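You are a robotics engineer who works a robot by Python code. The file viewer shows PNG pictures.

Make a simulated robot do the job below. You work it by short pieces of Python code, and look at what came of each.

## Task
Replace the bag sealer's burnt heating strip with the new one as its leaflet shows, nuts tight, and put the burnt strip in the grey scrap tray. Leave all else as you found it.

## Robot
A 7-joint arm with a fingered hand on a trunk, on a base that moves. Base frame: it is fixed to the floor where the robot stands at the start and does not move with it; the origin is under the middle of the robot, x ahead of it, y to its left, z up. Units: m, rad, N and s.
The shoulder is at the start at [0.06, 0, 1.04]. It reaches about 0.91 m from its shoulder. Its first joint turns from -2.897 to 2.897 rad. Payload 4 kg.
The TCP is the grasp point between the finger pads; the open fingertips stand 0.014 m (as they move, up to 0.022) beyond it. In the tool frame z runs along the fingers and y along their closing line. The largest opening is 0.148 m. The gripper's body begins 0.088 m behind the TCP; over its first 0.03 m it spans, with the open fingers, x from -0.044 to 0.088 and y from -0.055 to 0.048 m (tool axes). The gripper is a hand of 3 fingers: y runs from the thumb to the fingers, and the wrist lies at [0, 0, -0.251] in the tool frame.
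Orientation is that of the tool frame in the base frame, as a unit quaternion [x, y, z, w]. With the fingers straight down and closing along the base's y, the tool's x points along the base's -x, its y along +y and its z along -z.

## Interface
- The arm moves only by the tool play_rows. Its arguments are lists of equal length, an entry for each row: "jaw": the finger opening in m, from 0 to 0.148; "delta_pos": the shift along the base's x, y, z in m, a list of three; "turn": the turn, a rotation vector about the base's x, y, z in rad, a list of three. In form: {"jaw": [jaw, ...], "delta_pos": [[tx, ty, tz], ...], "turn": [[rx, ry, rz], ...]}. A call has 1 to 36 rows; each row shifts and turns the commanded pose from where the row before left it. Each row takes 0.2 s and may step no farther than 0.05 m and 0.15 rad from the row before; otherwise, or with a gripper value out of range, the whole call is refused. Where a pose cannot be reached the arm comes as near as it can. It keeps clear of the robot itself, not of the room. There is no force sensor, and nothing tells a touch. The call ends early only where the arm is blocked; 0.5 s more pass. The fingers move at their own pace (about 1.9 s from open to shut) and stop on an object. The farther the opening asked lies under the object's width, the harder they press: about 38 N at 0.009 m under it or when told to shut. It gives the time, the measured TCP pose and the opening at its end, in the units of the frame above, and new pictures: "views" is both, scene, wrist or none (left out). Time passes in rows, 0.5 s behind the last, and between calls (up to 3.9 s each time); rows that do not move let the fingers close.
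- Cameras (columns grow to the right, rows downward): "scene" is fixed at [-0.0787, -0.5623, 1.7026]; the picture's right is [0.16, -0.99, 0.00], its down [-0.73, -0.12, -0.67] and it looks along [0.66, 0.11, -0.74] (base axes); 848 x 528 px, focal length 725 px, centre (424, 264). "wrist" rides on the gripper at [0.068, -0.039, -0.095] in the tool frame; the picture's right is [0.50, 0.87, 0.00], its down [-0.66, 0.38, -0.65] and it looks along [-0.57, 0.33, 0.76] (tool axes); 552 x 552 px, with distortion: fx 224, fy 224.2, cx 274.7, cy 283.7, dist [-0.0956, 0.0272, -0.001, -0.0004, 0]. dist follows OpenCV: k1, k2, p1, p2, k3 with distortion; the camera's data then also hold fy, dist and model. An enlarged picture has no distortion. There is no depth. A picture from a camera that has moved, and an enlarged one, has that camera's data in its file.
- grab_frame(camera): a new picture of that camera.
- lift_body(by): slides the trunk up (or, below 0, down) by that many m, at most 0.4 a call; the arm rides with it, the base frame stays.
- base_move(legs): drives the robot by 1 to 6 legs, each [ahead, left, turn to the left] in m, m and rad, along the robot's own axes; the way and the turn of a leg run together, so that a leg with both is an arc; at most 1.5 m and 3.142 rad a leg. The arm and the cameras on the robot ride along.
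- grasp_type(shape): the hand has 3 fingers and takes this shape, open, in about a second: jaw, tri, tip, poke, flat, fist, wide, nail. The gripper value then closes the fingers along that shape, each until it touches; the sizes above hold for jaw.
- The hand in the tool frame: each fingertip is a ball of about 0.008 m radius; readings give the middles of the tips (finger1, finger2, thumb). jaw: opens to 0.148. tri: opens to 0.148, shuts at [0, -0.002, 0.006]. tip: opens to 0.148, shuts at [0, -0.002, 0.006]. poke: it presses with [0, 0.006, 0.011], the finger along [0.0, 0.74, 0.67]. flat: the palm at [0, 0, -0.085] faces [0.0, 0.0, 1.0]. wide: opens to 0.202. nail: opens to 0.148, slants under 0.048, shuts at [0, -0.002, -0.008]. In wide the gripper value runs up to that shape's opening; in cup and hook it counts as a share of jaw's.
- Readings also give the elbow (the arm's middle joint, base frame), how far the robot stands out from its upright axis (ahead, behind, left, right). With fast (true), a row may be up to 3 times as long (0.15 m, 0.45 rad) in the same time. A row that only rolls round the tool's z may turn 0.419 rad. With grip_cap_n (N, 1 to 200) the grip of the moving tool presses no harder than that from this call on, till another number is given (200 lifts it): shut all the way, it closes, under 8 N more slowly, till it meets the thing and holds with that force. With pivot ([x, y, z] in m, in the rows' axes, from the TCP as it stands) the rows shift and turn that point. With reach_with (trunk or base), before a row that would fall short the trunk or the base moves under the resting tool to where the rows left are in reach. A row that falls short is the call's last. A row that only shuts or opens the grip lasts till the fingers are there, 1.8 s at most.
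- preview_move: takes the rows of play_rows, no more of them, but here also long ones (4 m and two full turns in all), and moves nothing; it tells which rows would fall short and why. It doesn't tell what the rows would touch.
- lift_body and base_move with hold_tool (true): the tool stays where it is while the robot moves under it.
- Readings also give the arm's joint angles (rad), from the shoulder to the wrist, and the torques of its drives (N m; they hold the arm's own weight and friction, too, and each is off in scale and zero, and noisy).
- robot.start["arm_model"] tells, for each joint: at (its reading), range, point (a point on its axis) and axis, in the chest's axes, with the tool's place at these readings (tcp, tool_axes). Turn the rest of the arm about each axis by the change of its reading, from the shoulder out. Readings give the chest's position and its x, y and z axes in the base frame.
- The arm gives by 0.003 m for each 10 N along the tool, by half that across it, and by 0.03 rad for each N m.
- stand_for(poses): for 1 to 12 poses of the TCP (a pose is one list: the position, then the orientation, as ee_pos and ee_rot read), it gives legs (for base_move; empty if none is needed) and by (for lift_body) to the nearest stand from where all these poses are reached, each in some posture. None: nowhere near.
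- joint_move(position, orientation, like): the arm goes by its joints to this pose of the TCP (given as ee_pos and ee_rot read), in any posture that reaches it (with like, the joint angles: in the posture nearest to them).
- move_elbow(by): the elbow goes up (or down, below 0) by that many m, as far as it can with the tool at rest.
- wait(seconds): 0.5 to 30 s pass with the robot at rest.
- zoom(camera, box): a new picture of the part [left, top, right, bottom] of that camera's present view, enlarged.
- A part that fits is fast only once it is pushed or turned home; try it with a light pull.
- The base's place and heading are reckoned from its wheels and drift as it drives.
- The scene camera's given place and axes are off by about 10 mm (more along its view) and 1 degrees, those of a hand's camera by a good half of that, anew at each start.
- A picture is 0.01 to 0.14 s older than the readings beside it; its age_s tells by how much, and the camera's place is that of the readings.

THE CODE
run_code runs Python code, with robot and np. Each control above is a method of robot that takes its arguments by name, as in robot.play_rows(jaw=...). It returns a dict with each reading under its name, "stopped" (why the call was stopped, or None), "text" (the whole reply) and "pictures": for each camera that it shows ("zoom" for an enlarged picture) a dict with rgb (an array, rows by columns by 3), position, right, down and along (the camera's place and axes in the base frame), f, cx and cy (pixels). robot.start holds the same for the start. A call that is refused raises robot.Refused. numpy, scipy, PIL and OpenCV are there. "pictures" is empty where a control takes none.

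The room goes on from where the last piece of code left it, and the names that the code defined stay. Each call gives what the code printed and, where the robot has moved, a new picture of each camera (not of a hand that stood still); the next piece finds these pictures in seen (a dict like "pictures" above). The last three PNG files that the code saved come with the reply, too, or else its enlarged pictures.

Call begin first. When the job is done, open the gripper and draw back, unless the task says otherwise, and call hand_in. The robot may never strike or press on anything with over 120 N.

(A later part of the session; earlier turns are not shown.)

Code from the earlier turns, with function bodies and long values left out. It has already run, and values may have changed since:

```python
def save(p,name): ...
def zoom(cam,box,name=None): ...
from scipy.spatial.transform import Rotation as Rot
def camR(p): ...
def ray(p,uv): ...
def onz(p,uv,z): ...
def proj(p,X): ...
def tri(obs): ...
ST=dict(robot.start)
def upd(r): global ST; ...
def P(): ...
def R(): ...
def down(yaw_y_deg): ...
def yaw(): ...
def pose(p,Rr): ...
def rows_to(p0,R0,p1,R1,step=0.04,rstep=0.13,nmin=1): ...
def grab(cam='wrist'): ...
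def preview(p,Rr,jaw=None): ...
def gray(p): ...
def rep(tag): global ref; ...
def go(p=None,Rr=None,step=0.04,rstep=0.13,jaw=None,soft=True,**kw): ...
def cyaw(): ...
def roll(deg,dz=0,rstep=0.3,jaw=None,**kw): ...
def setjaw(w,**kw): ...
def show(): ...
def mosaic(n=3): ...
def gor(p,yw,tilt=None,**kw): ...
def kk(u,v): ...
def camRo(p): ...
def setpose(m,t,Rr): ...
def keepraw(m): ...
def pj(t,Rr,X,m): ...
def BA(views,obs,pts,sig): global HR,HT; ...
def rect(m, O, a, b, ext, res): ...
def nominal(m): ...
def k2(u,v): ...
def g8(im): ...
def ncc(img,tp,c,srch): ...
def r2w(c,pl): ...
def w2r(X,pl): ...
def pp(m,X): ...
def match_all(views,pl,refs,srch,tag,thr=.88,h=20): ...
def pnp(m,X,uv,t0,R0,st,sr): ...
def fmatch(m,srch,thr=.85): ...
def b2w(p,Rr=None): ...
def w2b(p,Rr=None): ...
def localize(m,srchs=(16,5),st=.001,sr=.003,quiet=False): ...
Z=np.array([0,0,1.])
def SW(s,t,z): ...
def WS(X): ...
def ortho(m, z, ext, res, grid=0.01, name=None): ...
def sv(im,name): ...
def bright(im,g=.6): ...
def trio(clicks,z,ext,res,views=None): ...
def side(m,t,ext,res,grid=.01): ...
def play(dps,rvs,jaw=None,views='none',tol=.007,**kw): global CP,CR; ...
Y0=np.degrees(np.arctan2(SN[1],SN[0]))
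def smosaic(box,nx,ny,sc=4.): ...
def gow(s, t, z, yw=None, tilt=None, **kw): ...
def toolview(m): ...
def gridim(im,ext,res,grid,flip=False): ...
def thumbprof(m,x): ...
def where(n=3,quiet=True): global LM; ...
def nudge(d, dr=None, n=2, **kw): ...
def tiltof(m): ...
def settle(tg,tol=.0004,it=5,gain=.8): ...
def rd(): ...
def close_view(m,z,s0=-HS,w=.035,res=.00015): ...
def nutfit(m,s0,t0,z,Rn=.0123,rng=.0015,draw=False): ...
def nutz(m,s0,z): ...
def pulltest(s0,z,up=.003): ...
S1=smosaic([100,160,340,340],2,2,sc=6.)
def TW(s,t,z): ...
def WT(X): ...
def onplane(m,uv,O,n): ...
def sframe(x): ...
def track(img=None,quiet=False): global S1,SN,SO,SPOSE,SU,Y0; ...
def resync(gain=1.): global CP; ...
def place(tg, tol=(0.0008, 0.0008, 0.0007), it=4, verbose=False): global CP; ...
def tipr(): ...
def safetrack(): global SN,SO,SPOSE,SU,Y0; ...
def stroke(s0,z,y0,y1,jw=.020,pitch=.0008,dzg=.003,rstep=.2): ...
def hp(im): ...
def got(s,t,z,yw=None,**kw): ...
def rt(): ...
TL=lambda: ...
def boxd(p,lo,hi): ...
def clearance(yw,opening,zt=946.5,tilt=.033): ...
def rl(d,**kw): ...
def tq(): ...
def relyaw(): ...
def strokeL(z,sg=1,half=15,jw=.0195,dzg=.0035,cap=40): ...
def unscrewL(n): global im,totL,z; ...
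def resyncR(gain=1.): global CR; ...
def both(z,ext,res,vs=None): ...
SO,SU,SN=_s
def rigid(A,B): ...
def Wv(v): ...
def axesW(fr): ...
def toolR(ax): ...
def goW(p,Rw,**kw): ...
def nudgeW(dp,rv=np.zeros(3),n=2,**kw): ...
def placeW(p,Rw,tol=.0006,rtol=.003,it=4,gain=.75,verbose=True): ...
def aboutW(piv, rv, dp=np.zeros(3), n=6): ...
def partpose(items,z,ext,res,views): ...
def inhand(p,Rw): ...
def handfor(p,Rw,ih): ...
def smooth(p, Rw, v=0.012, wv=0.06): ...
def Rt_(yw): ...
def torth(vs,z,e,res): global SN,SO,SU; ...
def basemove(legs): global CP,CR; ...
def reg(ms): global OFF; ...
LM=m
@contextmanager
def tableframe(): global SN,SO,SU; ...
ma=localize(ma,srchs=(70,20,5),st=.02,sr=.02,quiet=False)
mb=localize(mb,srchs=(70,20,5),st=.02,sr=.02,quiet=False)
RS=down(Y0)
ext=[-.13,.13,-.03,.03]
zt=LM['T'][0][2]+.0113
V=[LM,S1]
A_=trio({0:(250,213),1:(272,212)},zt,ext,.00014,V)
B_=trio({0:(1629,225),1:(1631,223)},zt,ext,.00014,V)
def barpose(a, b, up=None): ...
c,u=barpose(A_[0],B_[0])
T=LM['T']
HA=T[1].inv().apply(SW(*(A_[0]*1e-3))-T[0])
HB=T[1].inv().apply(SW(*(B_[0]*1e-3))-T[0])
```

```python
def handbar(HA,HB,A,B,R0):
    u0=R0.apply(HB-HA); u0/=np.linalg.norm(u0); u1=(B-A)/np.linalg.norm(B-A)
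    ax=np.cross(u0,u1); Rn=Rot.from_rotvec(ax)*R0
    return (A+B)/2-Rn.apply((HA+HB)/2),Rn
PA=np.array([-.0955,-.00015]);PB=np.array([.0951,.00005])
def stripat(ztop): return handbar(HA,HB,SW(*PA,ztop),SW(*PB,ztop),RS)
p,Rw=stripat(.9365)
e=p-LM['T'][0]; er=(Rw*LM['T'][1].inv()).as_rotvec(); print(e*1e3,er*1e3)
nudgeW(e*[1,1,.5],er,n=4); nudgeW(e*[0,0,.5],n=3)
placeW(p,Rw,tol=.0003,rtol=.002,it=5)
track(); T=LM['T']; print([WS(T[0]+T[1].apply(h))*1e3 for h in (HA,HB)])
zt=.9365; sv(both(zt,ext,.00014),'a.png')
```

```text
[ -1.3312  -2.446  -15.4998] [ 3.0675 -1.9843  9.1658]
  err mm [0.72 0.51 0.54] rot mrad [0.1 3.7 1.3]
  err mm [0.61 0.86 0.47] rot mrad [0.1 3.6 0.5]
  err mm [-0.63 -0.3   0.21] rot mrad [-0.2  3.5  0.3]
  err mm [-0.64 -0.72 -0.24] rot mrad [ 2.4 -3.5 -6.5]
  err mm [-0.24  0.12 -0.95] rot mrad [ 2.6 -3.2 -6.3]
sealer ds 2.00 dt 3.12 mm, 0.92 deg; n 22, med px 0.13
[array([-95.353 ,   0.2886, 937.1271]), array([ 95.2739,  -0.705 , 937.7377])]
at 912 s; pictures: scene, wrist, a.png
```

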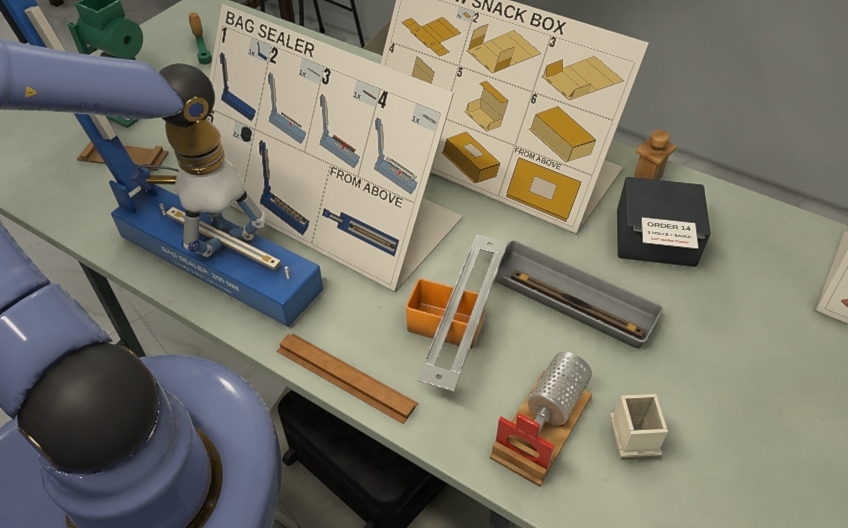

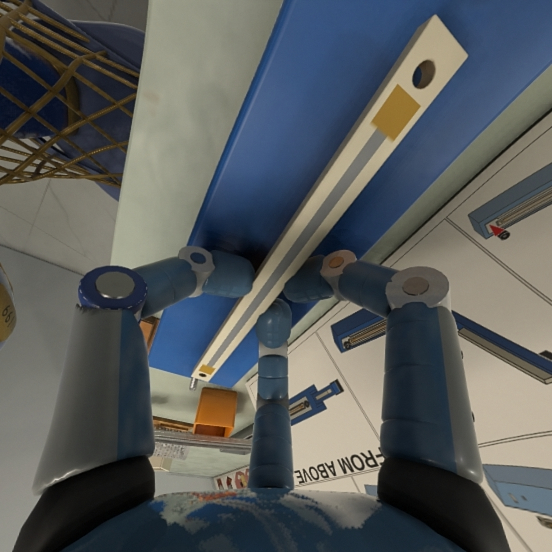

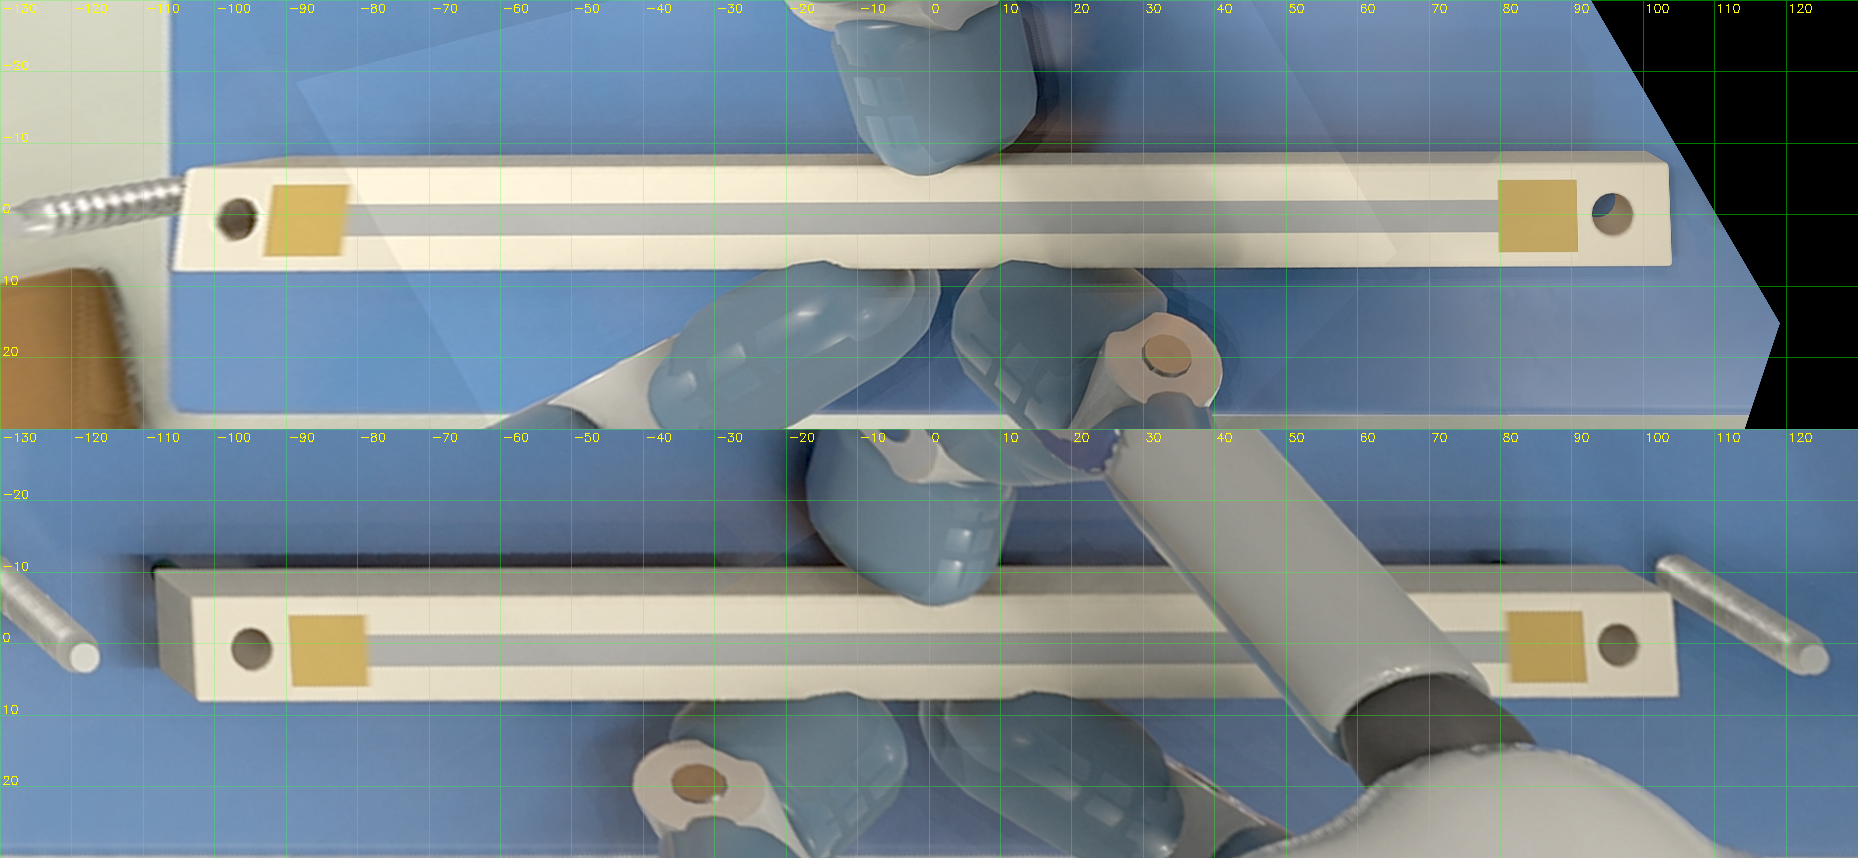

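```python
def holes():
    T=LM['T']; return np.array([WS(T[0]+T[1].apply(h))*1e3 for h in (HA,HB)])
nudgeW(np.array([0,0,-.0018])+.0001*SN,np.array([0,0,-.004]),n=2)
where(); print(holes().round(2))
```

```text
[[-96.32  -0.57 935.41]
 [ 94.3    0.16 935.96]]
at 913 s; pictures: scene, wrist, 3539_zoom.png, 3540_zoom.png, 3541_zoom.png
```

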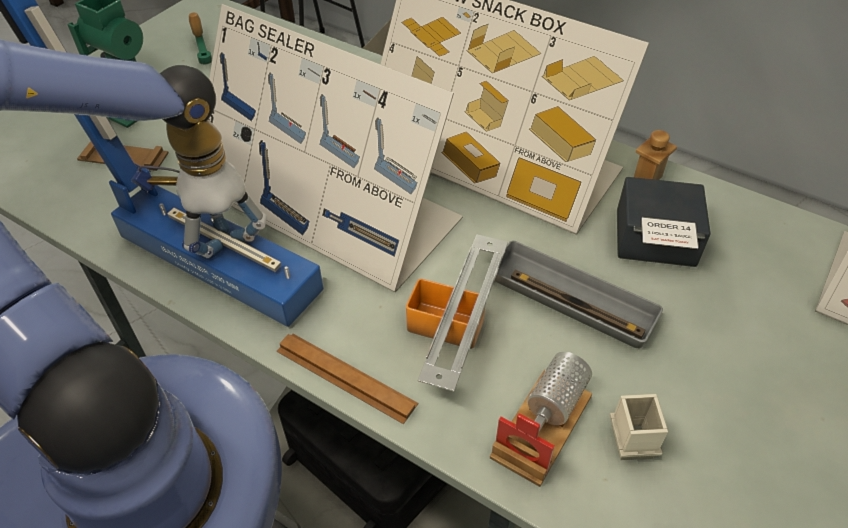

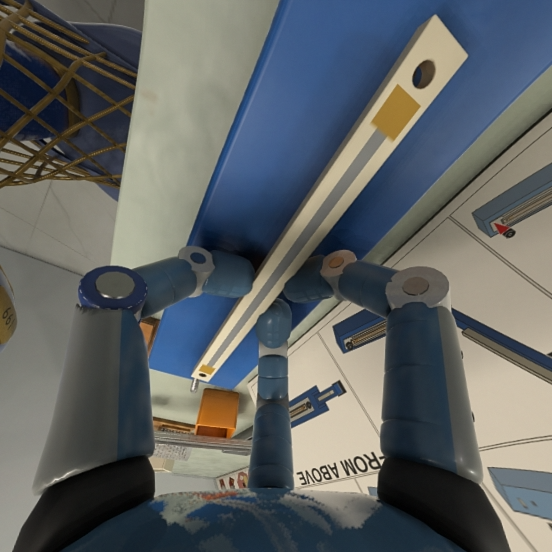

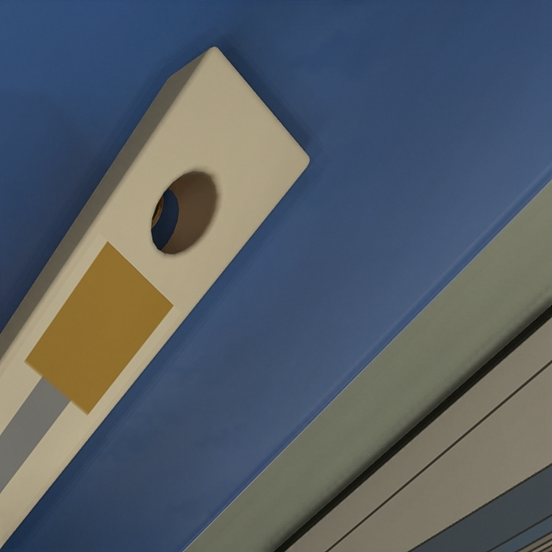

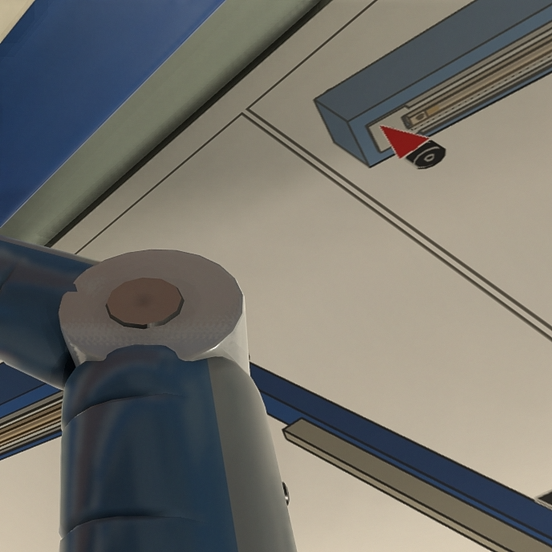

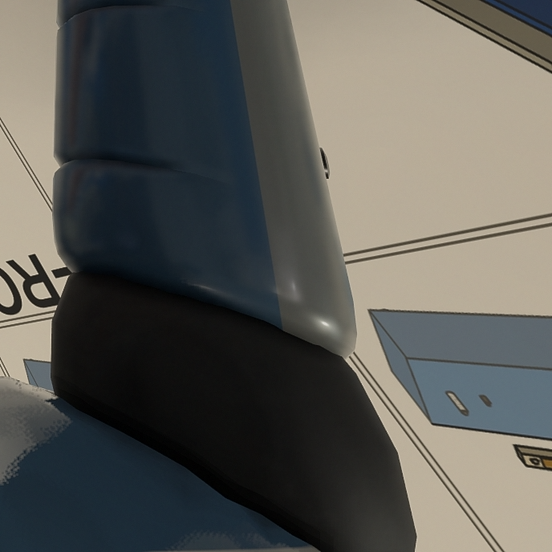

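```python
nudgeW(.0007*SU+np.array([0,0,-.0004]),n=1)
where(); print(holes().round(2))
h=holes(); e=np.array([-.2,-.05])-h[:,:2].mean(0); print(e)
if np.abs(e).max()<.6:
    nudgeW(np.array([0,0,-.002])+.3e-3*(e[0]*SU+e[1]*SN),n=2); where(); print(holes().round(2))
track(); zt=holes()[:,2].mean()*1e-3; sv(both(zt,ext,.00014),'a.png')
```

```text
[[-95.19  -0.99 934.69]
 [ 95.44  -0.26 935.22]]
[-0.3227  0.5751]
[[-95.61  -0.31 932.16]
 [ 95.02   0.32 932.68]]
sealer ds 1.99 dt 3.12 mm, 0.92 deg; n 22, med px 0.11
at 915 s; pictures: scene, wrist, a.png
```

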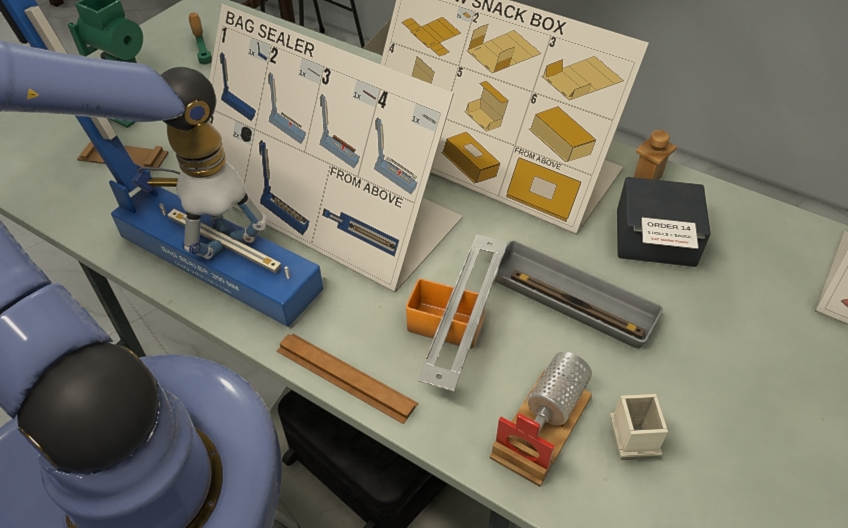

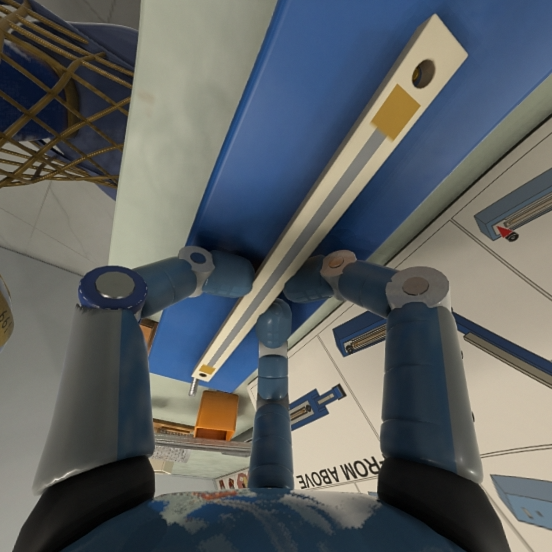

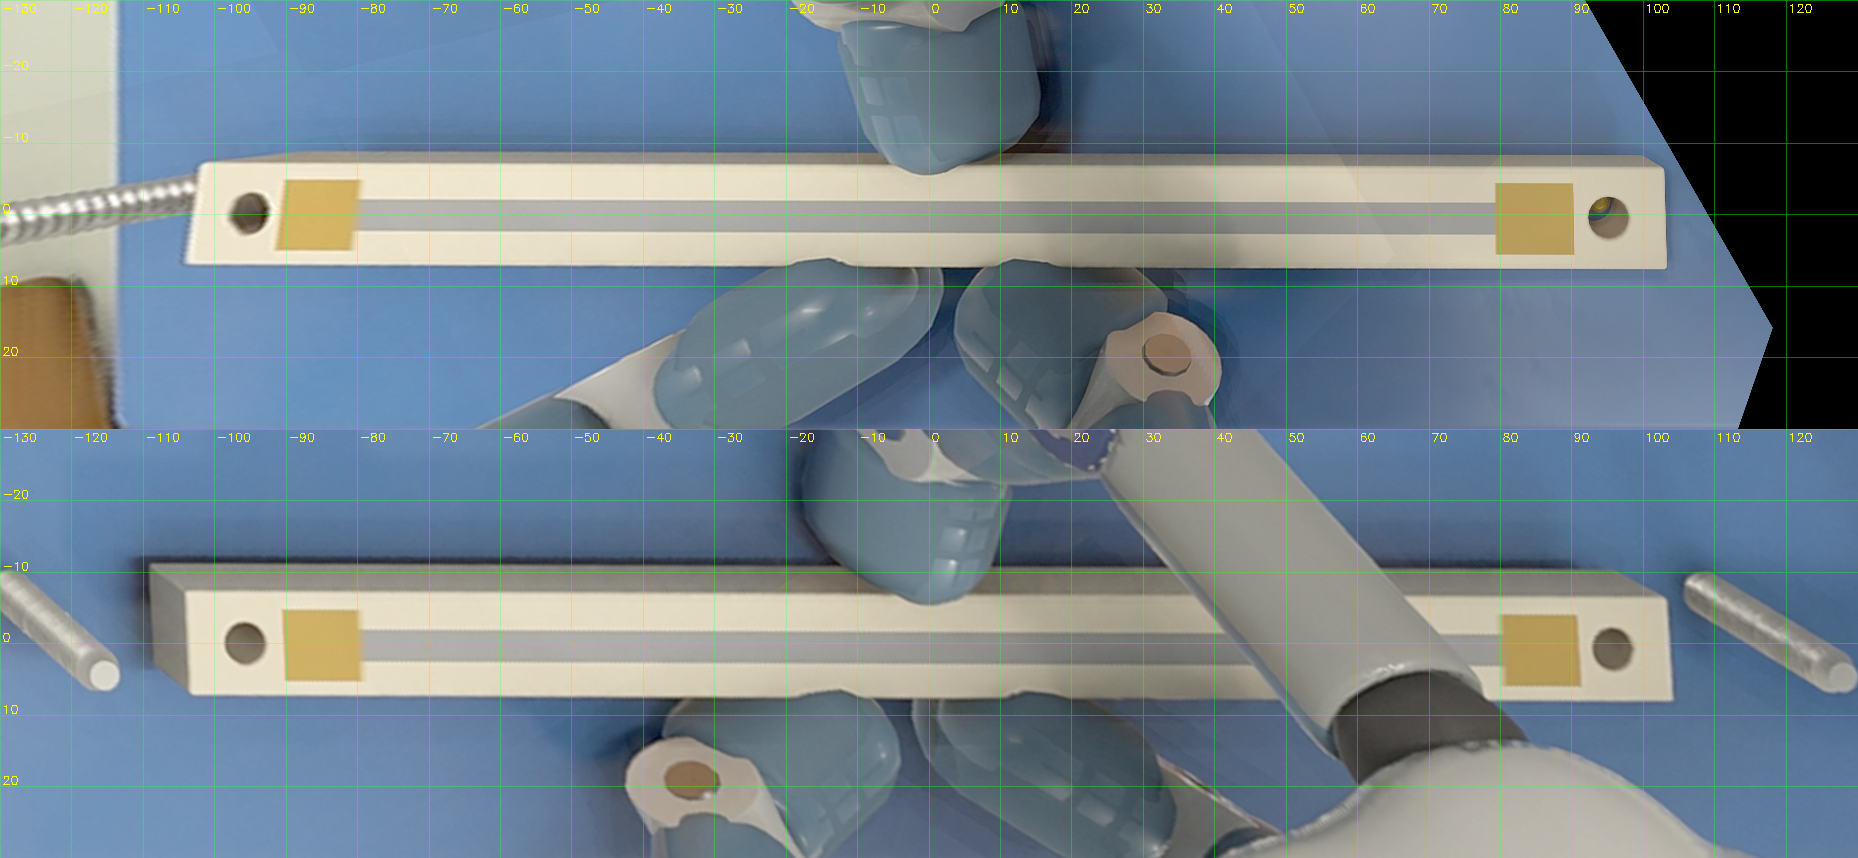

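```python
nudgeW(np.array([0,0,-.0007]),n=1); print(where()*1e3, holes().round(2))
setjaw(.030,grip_cap_n=4); play([[0,0,0]]*2,[[0,0,0]]*2)
nudgeW(np.array([0,0,.03]),n=7); print(where()*1e3); track()
sv(both(.9277,ext,.00014),'a.png')
```

```text
[ -0.2512   5.6761 919.0806] [[-95.29  -0.43 930.81]
 [ 95.34   0.2  931.33]]
[ -0.2263   6.1638 950.0954]
sealer ds 1.99 dt 3.12 mm, 0.92 deg; n 21, med px 0.11
at 919 s; pictures: scene, wrist, a.png
```

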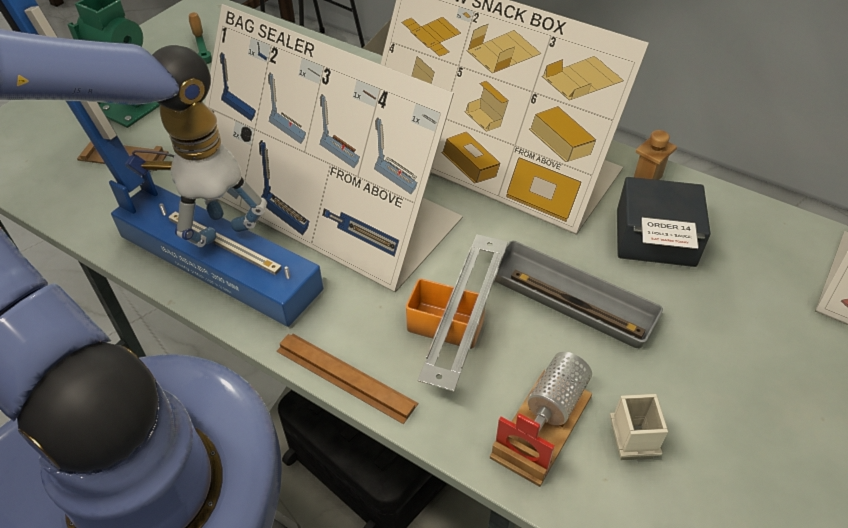

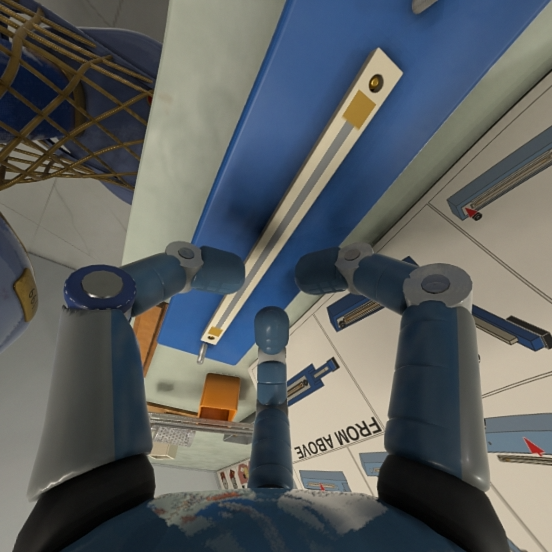

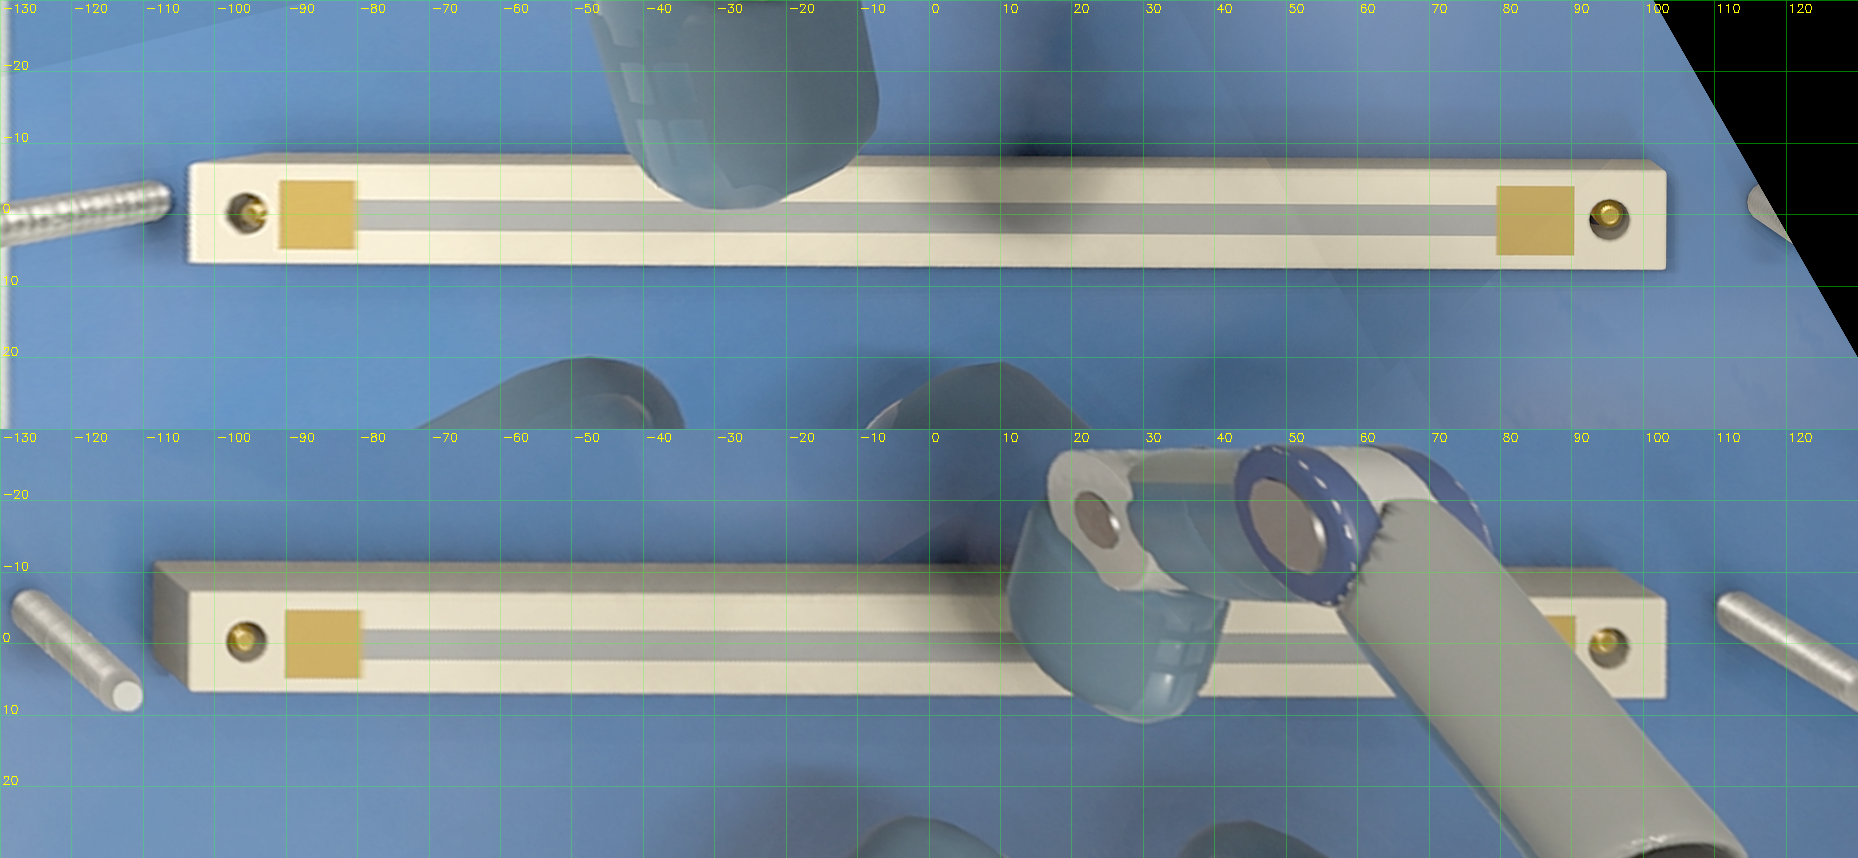

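```python
smooth(SW(-.05,.0,.99),RS,v=.02); smooth(TW(-.2565,-.048,.97),Rt_(0),v=.025)
setjaw(.038,grip_cap_n=4)
smooth(TW(-.2565,-.048,.915),Rt_(0),v=.015)
where(quiet=False); print(WT(LM['T'][0])*1e3, rt(), ST['joint angles'])
SC=smosaic([260,310,480,440],2,1,sc=6.)
ec=[-.39,-.13,-.085,-.01]
sv(bright(np.vstack(torth([LM,SC],.8695,ec,.00014))),'a.png')
```

```text
loc n 0 med -1.00 sd mm [1000. 1000. 1000.] TCP [ 0.4397 -0.3846  0.9151] -cmd mm [0.2855 0.2992 0.121 ] rot [-0.0028  0.0006 -0.0017]
[-256.1095  -47.8637  915.121 ] [-256.1466  -47.7035  915.6155] [-0.911, 0.634, -1.241, 2.475, 1.012, 0.716, -1.108]
at 926 s; pictures: scene, wrist, a.png
```

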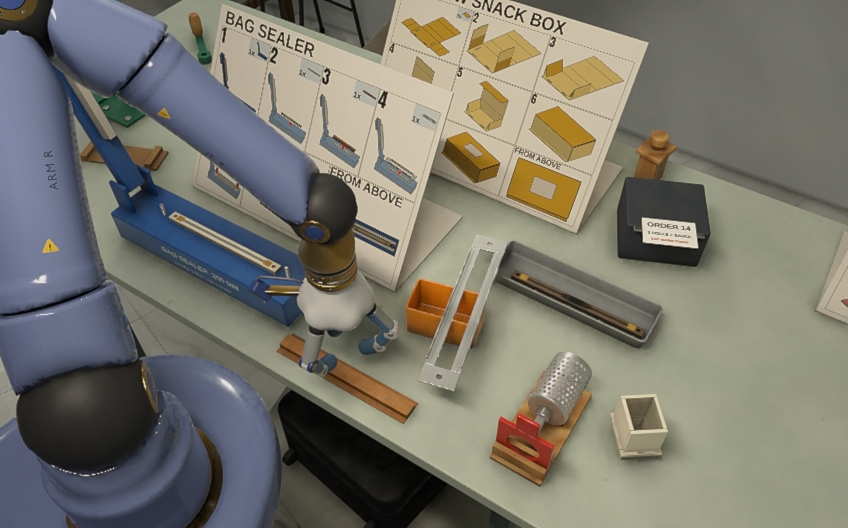

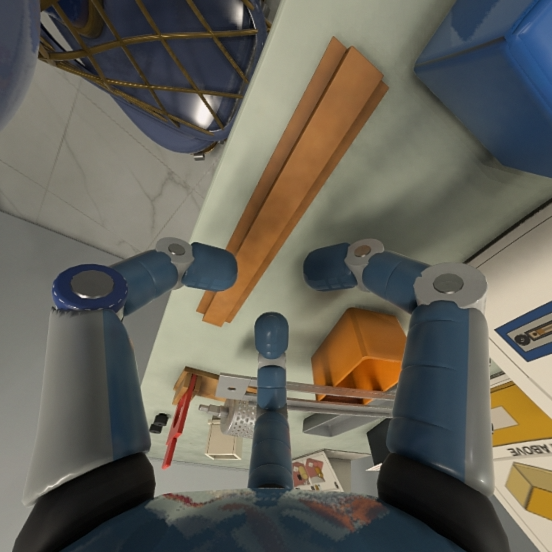

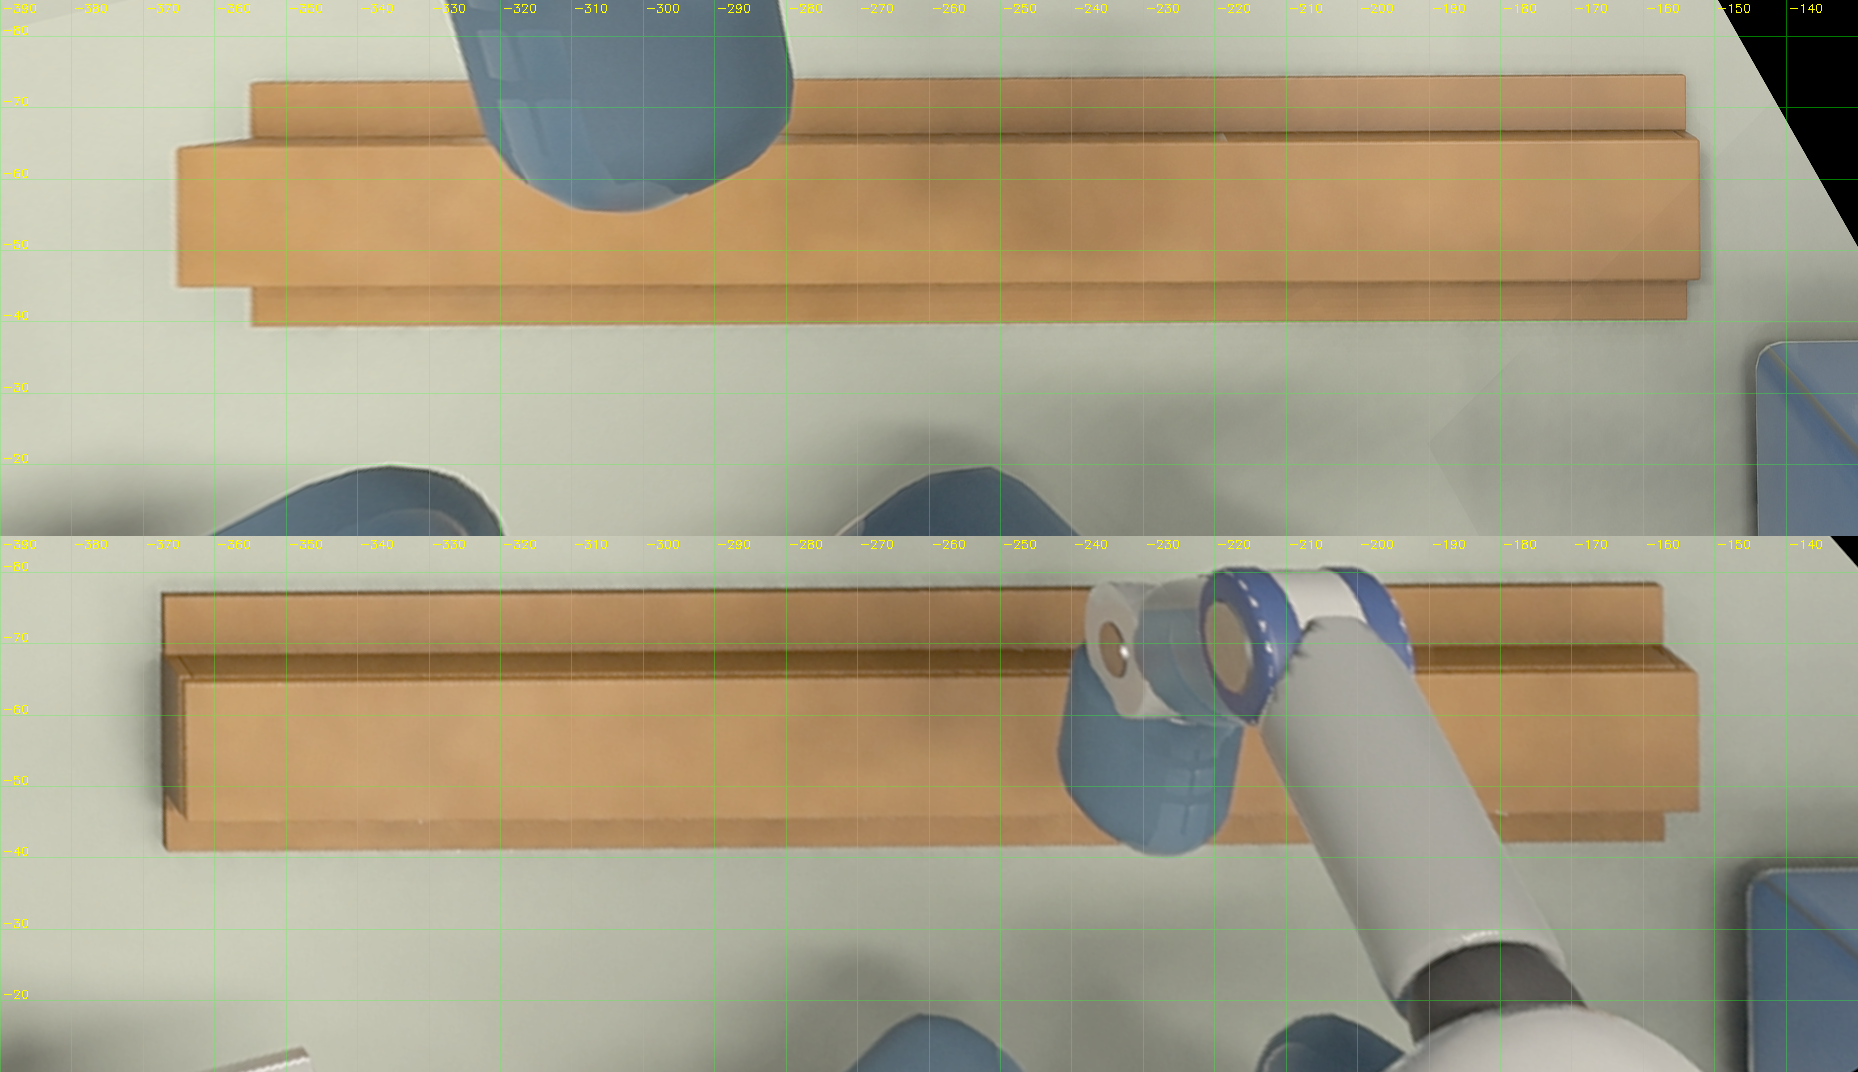

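```python
GC=TW(-.2583,-.0497,.8608); RC=Rt_(.35)
print(preview(*w2b(GC,RC)))
smooth(GC+.012*Z,RC,v=.012); where(); print(WT(LM['T'][0])*1e3, rt(), ST['joint angles'],tq())
smooth(GC,RC,v=.004); where(); print(WT(LM['T'][0])*1e3, rt(), ST['joint angles'],tq(),ST['fingertips'])
sv(bright(np.vstack(torth([LM],.8695,ec,.00014))),'a.png')
```

```text
every row is in reach
fingertips at the last pose, as now bent (base frame): [[0.457, -0.373, 0.868], [0.437, -0.416, 0.868], [0.411, -0.377, 0.868]]
[-257.4487  -49.2308  872.271 ] [-257.2325  -48.6366  872.2155] [-0.749, 0.709, -1.035, 2.484, 1.225, 0.632, -1.278] [-0.11, 0.06, 0.0]
[-256.7626  -49.3545  860.5549] [-257.4246  -49.5383  861.5155] [-0.707, 0.73, -0.984, 2.484, 1.285, 0.613, -1.332] [-0.17, 0.06, 0.02] [[0.0235, 0.0121, -0.0085], [-0.0228, 0.0127, -0.0084], [0.0002, -0.0273, -0.0083]]
at 928 s; pictures: scene, wrist, a.png
```

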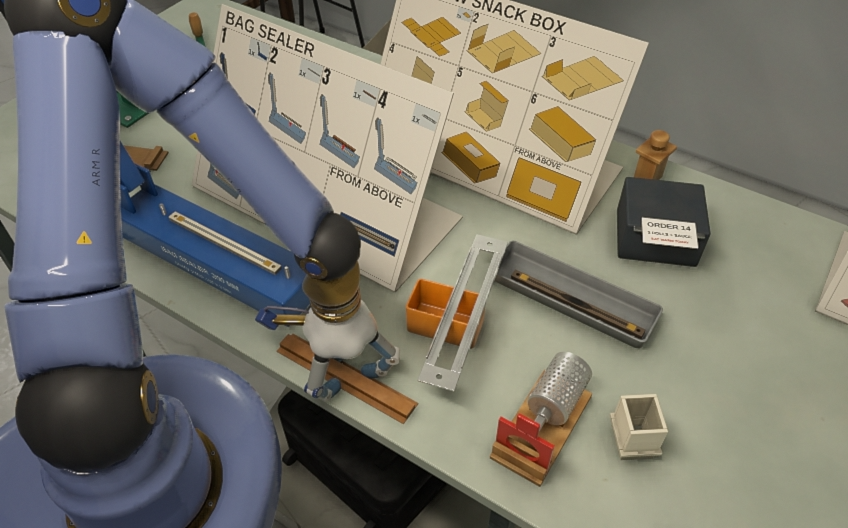

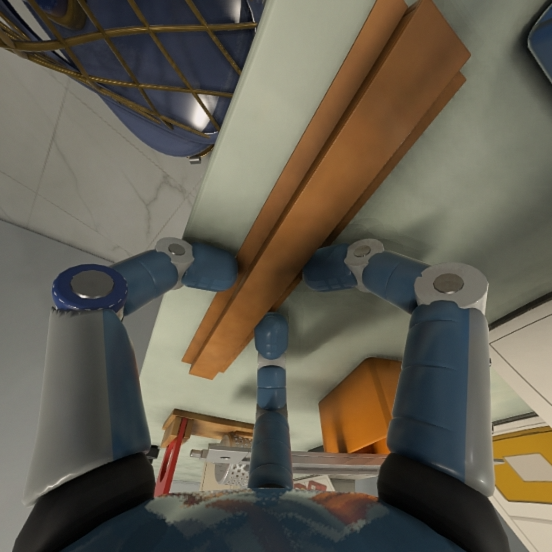

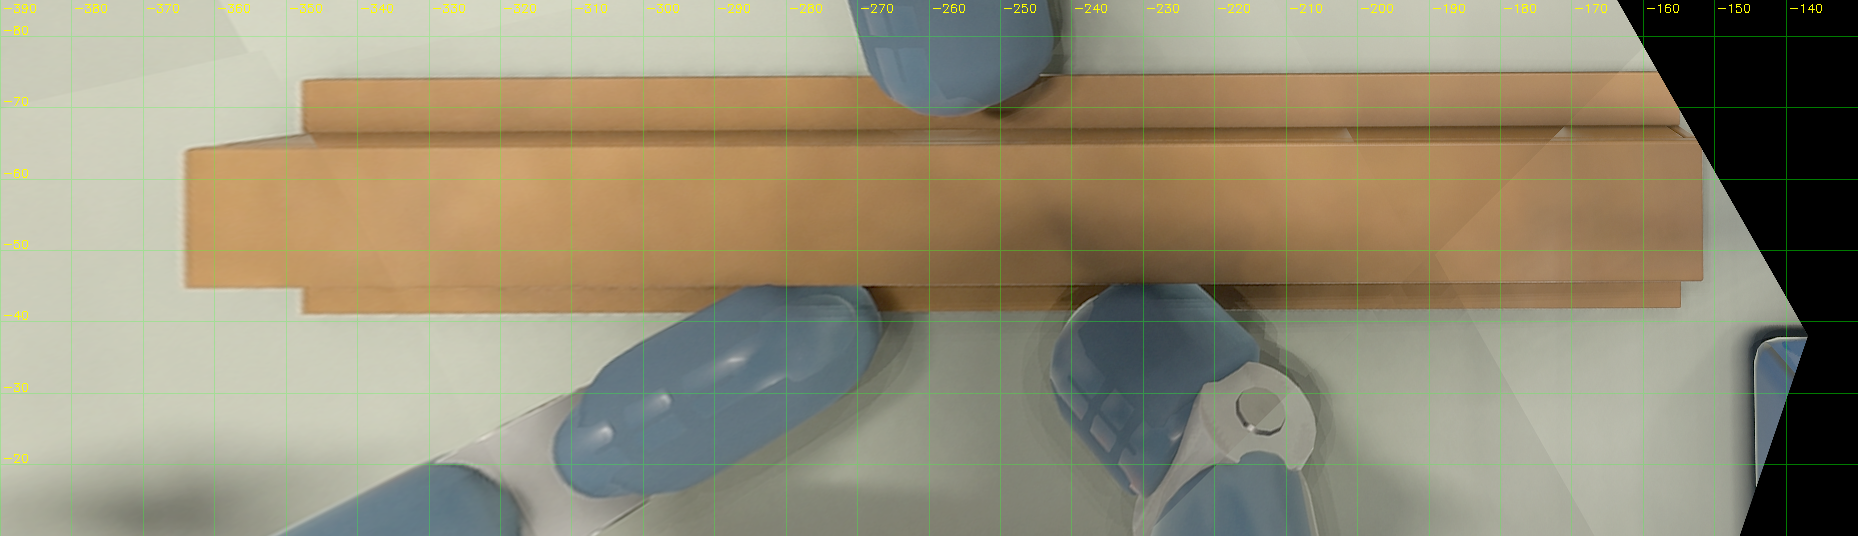

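```python
setjaw(.022,grip_cap_n=4); play([[0,0,0]]*3,[[0,0,0]]*3); print(ST['grip_width'],ST['fingertips'])
nudgeW(np.array([0,0,.008]),n=4); nudgeW(np.array([0,0,.012]),n=3); print(ST['grip_width'],ST['fingertips'])
where(); print(WT(LM['T'][0])*1e3, rt())
SC=smosaic([260,310,480,440],2,1,sc=6.); zt=LM['T'][0][2]+.009
sv(bright(np.vstack(torth([LM,SC],zt,ec,.00014))),'a.png')
```

```text
0.0279 [[0.0169, 0.0095, -0.0089], [-0.0167, 0.0114, -0.0089], [0.0002, -0.0218, -0.0084]]
0.0272 [[0.0169, 0.0085, -0.0097], [-0.0181, 0.0093, -0.0087], [-0.0002, -0.0234, -0.0094]]
[-259.1847  -49.5911  881.5407] [-258.7654  -49.5854  881.8155]
at 932 s; pictures: scene, wrist, a.png
```

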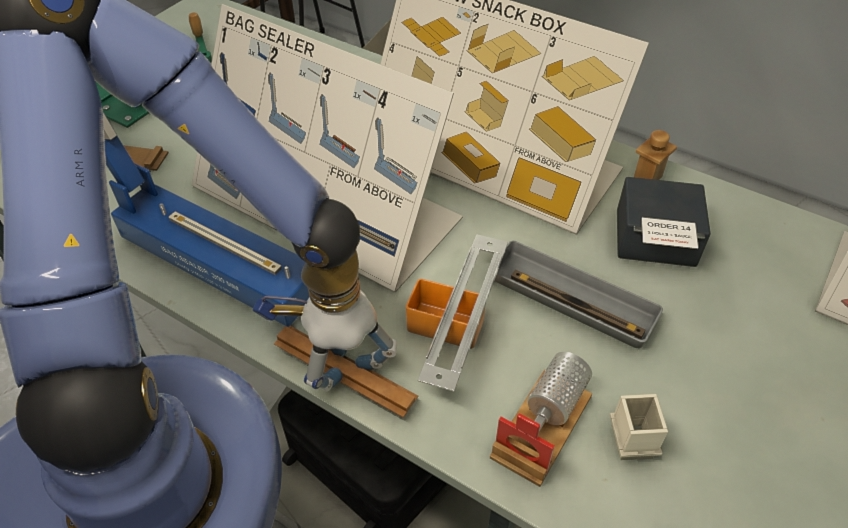

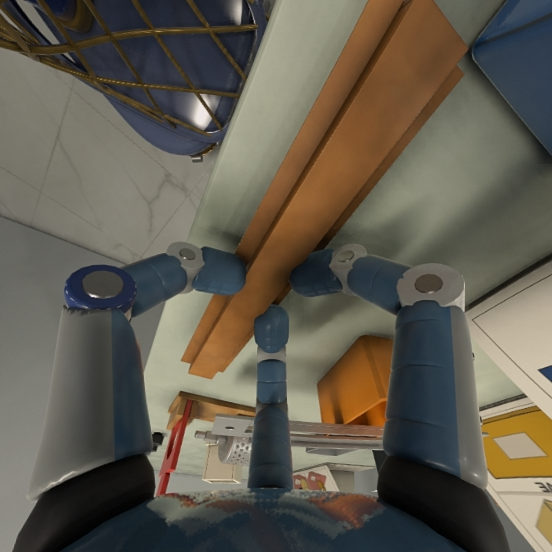

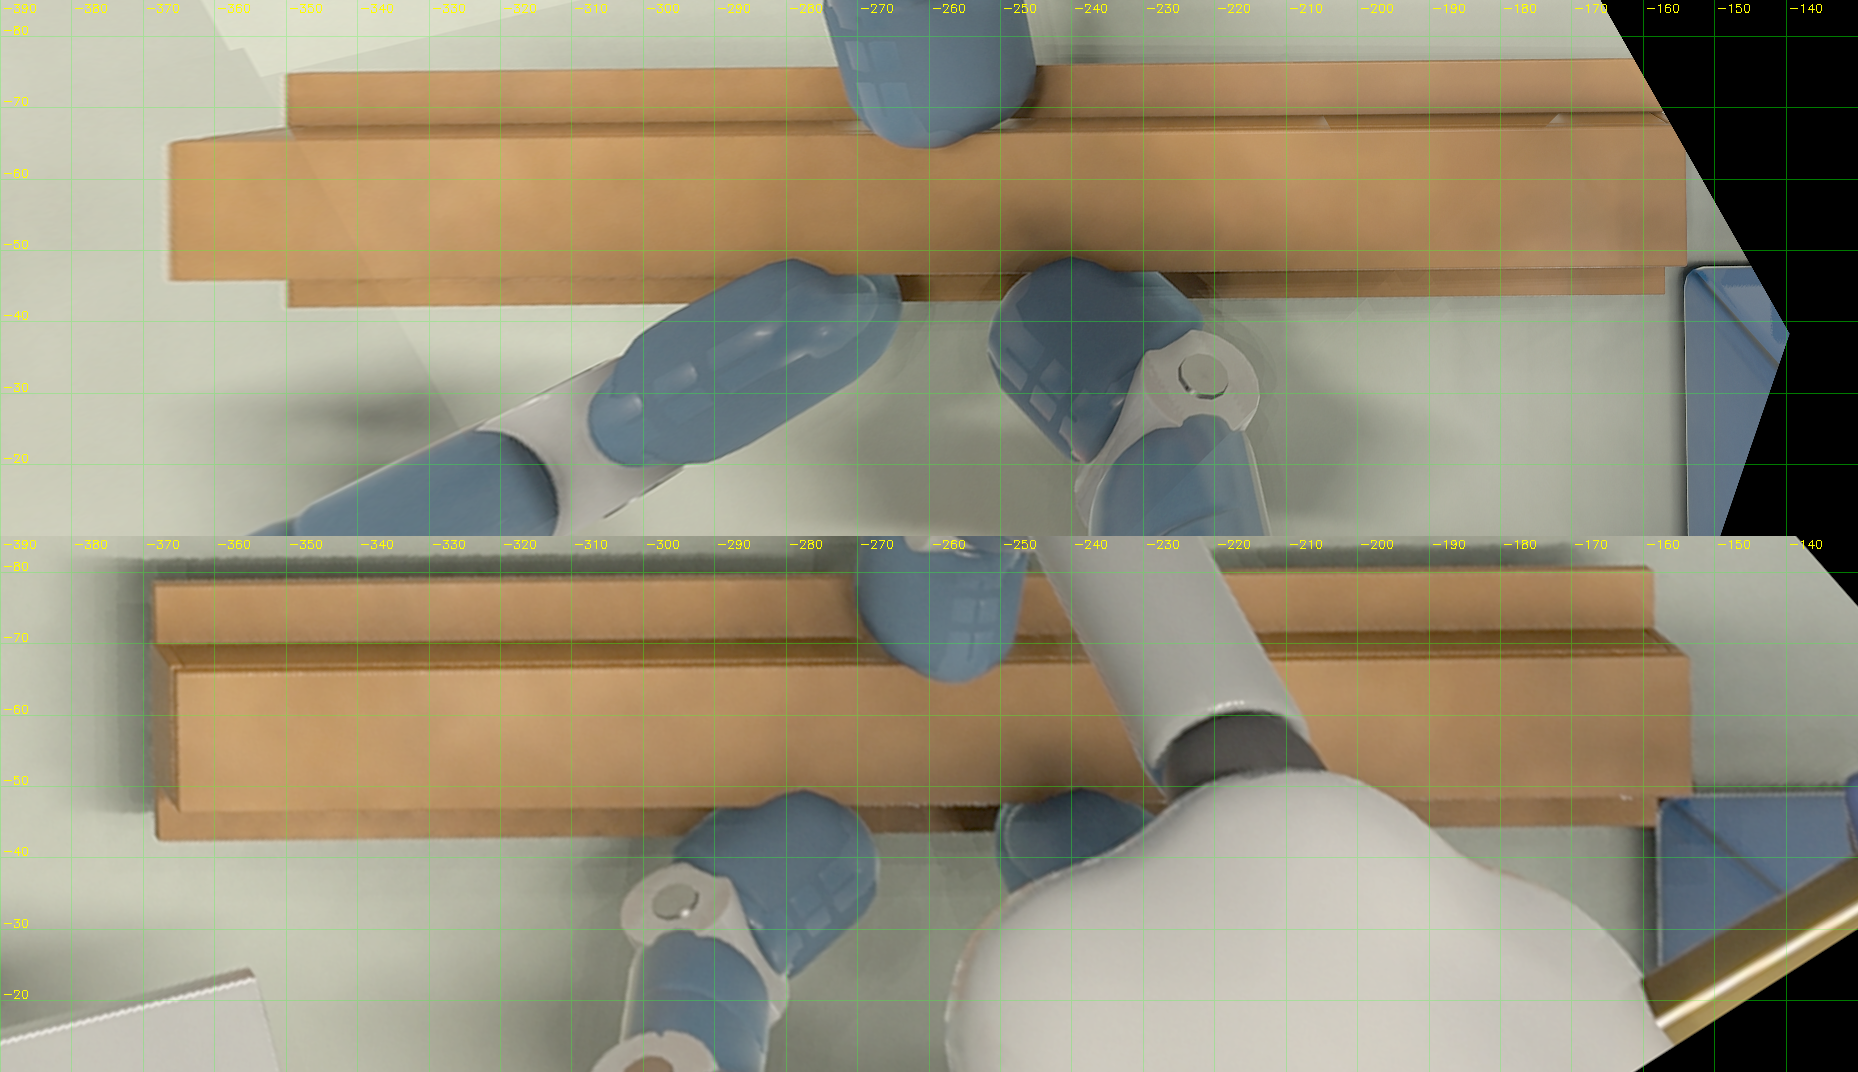

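```python
p1=TW(-.2545,-.0545,.892); print(preview(*w2b(p1,RC)))
smooth(p1,RC,v=.005); print(rt())
smooth(TW(-.2545,-.0545,.965),RC,v=.012); print(rt(),ST['grip_width'],ST['fingertips'])
```

```text
every row is in reach
fingertips at the last pose, as now bent (base frame): [[0.448, -0.371, 0.9], [0.435, -0.403, 0.9], [0.412, -0.373, 0.9]]
[-253.1643  -54.8928  891.3155]
[-252.7511  -55.1915  965.8155] 0.0271 [[0.0169, 0.0085, -0.0097], [-0.0181, 0.0093, -0.0087], [-0.0002, -0.0234, -0.0094]]
at 936 s; pictures: scene, wrist
```

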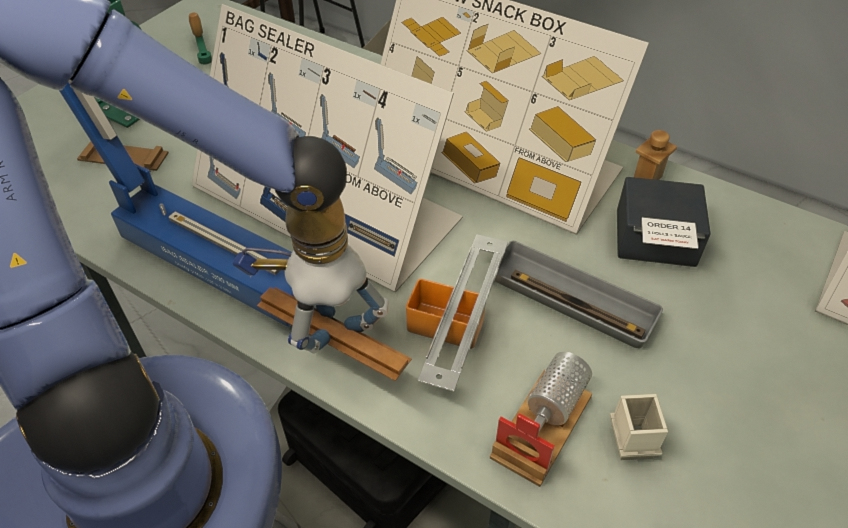

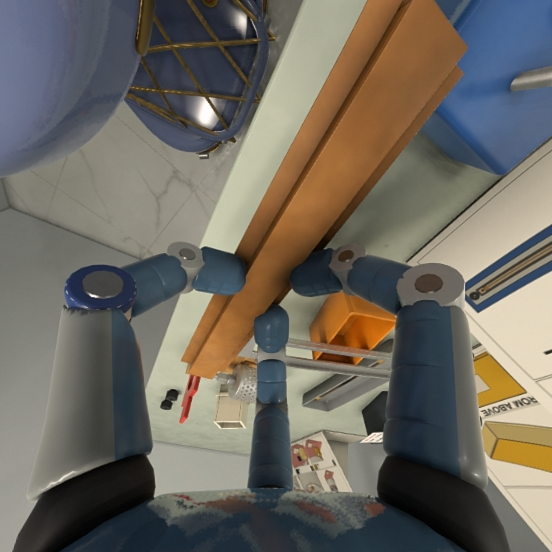

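```python
smooth(SW(0,.007,.967),RS,v=.02); smooth(SW(0,.007,.940),RS,v=.01)
print(where()*1e3); track(); zt=LM['T'][0][2]+.009; print(zt)
sv(both(zt,ext,.00014),'a.png')
```

```text
[  2.8581   6.7621 939.2596]
sealer ds 1.99 dt 3.12 mm, 0.92 deg; n 21, med px 0.11
0.9482596441910809
at 942 s; pictures: scene, wrist, a.png
```

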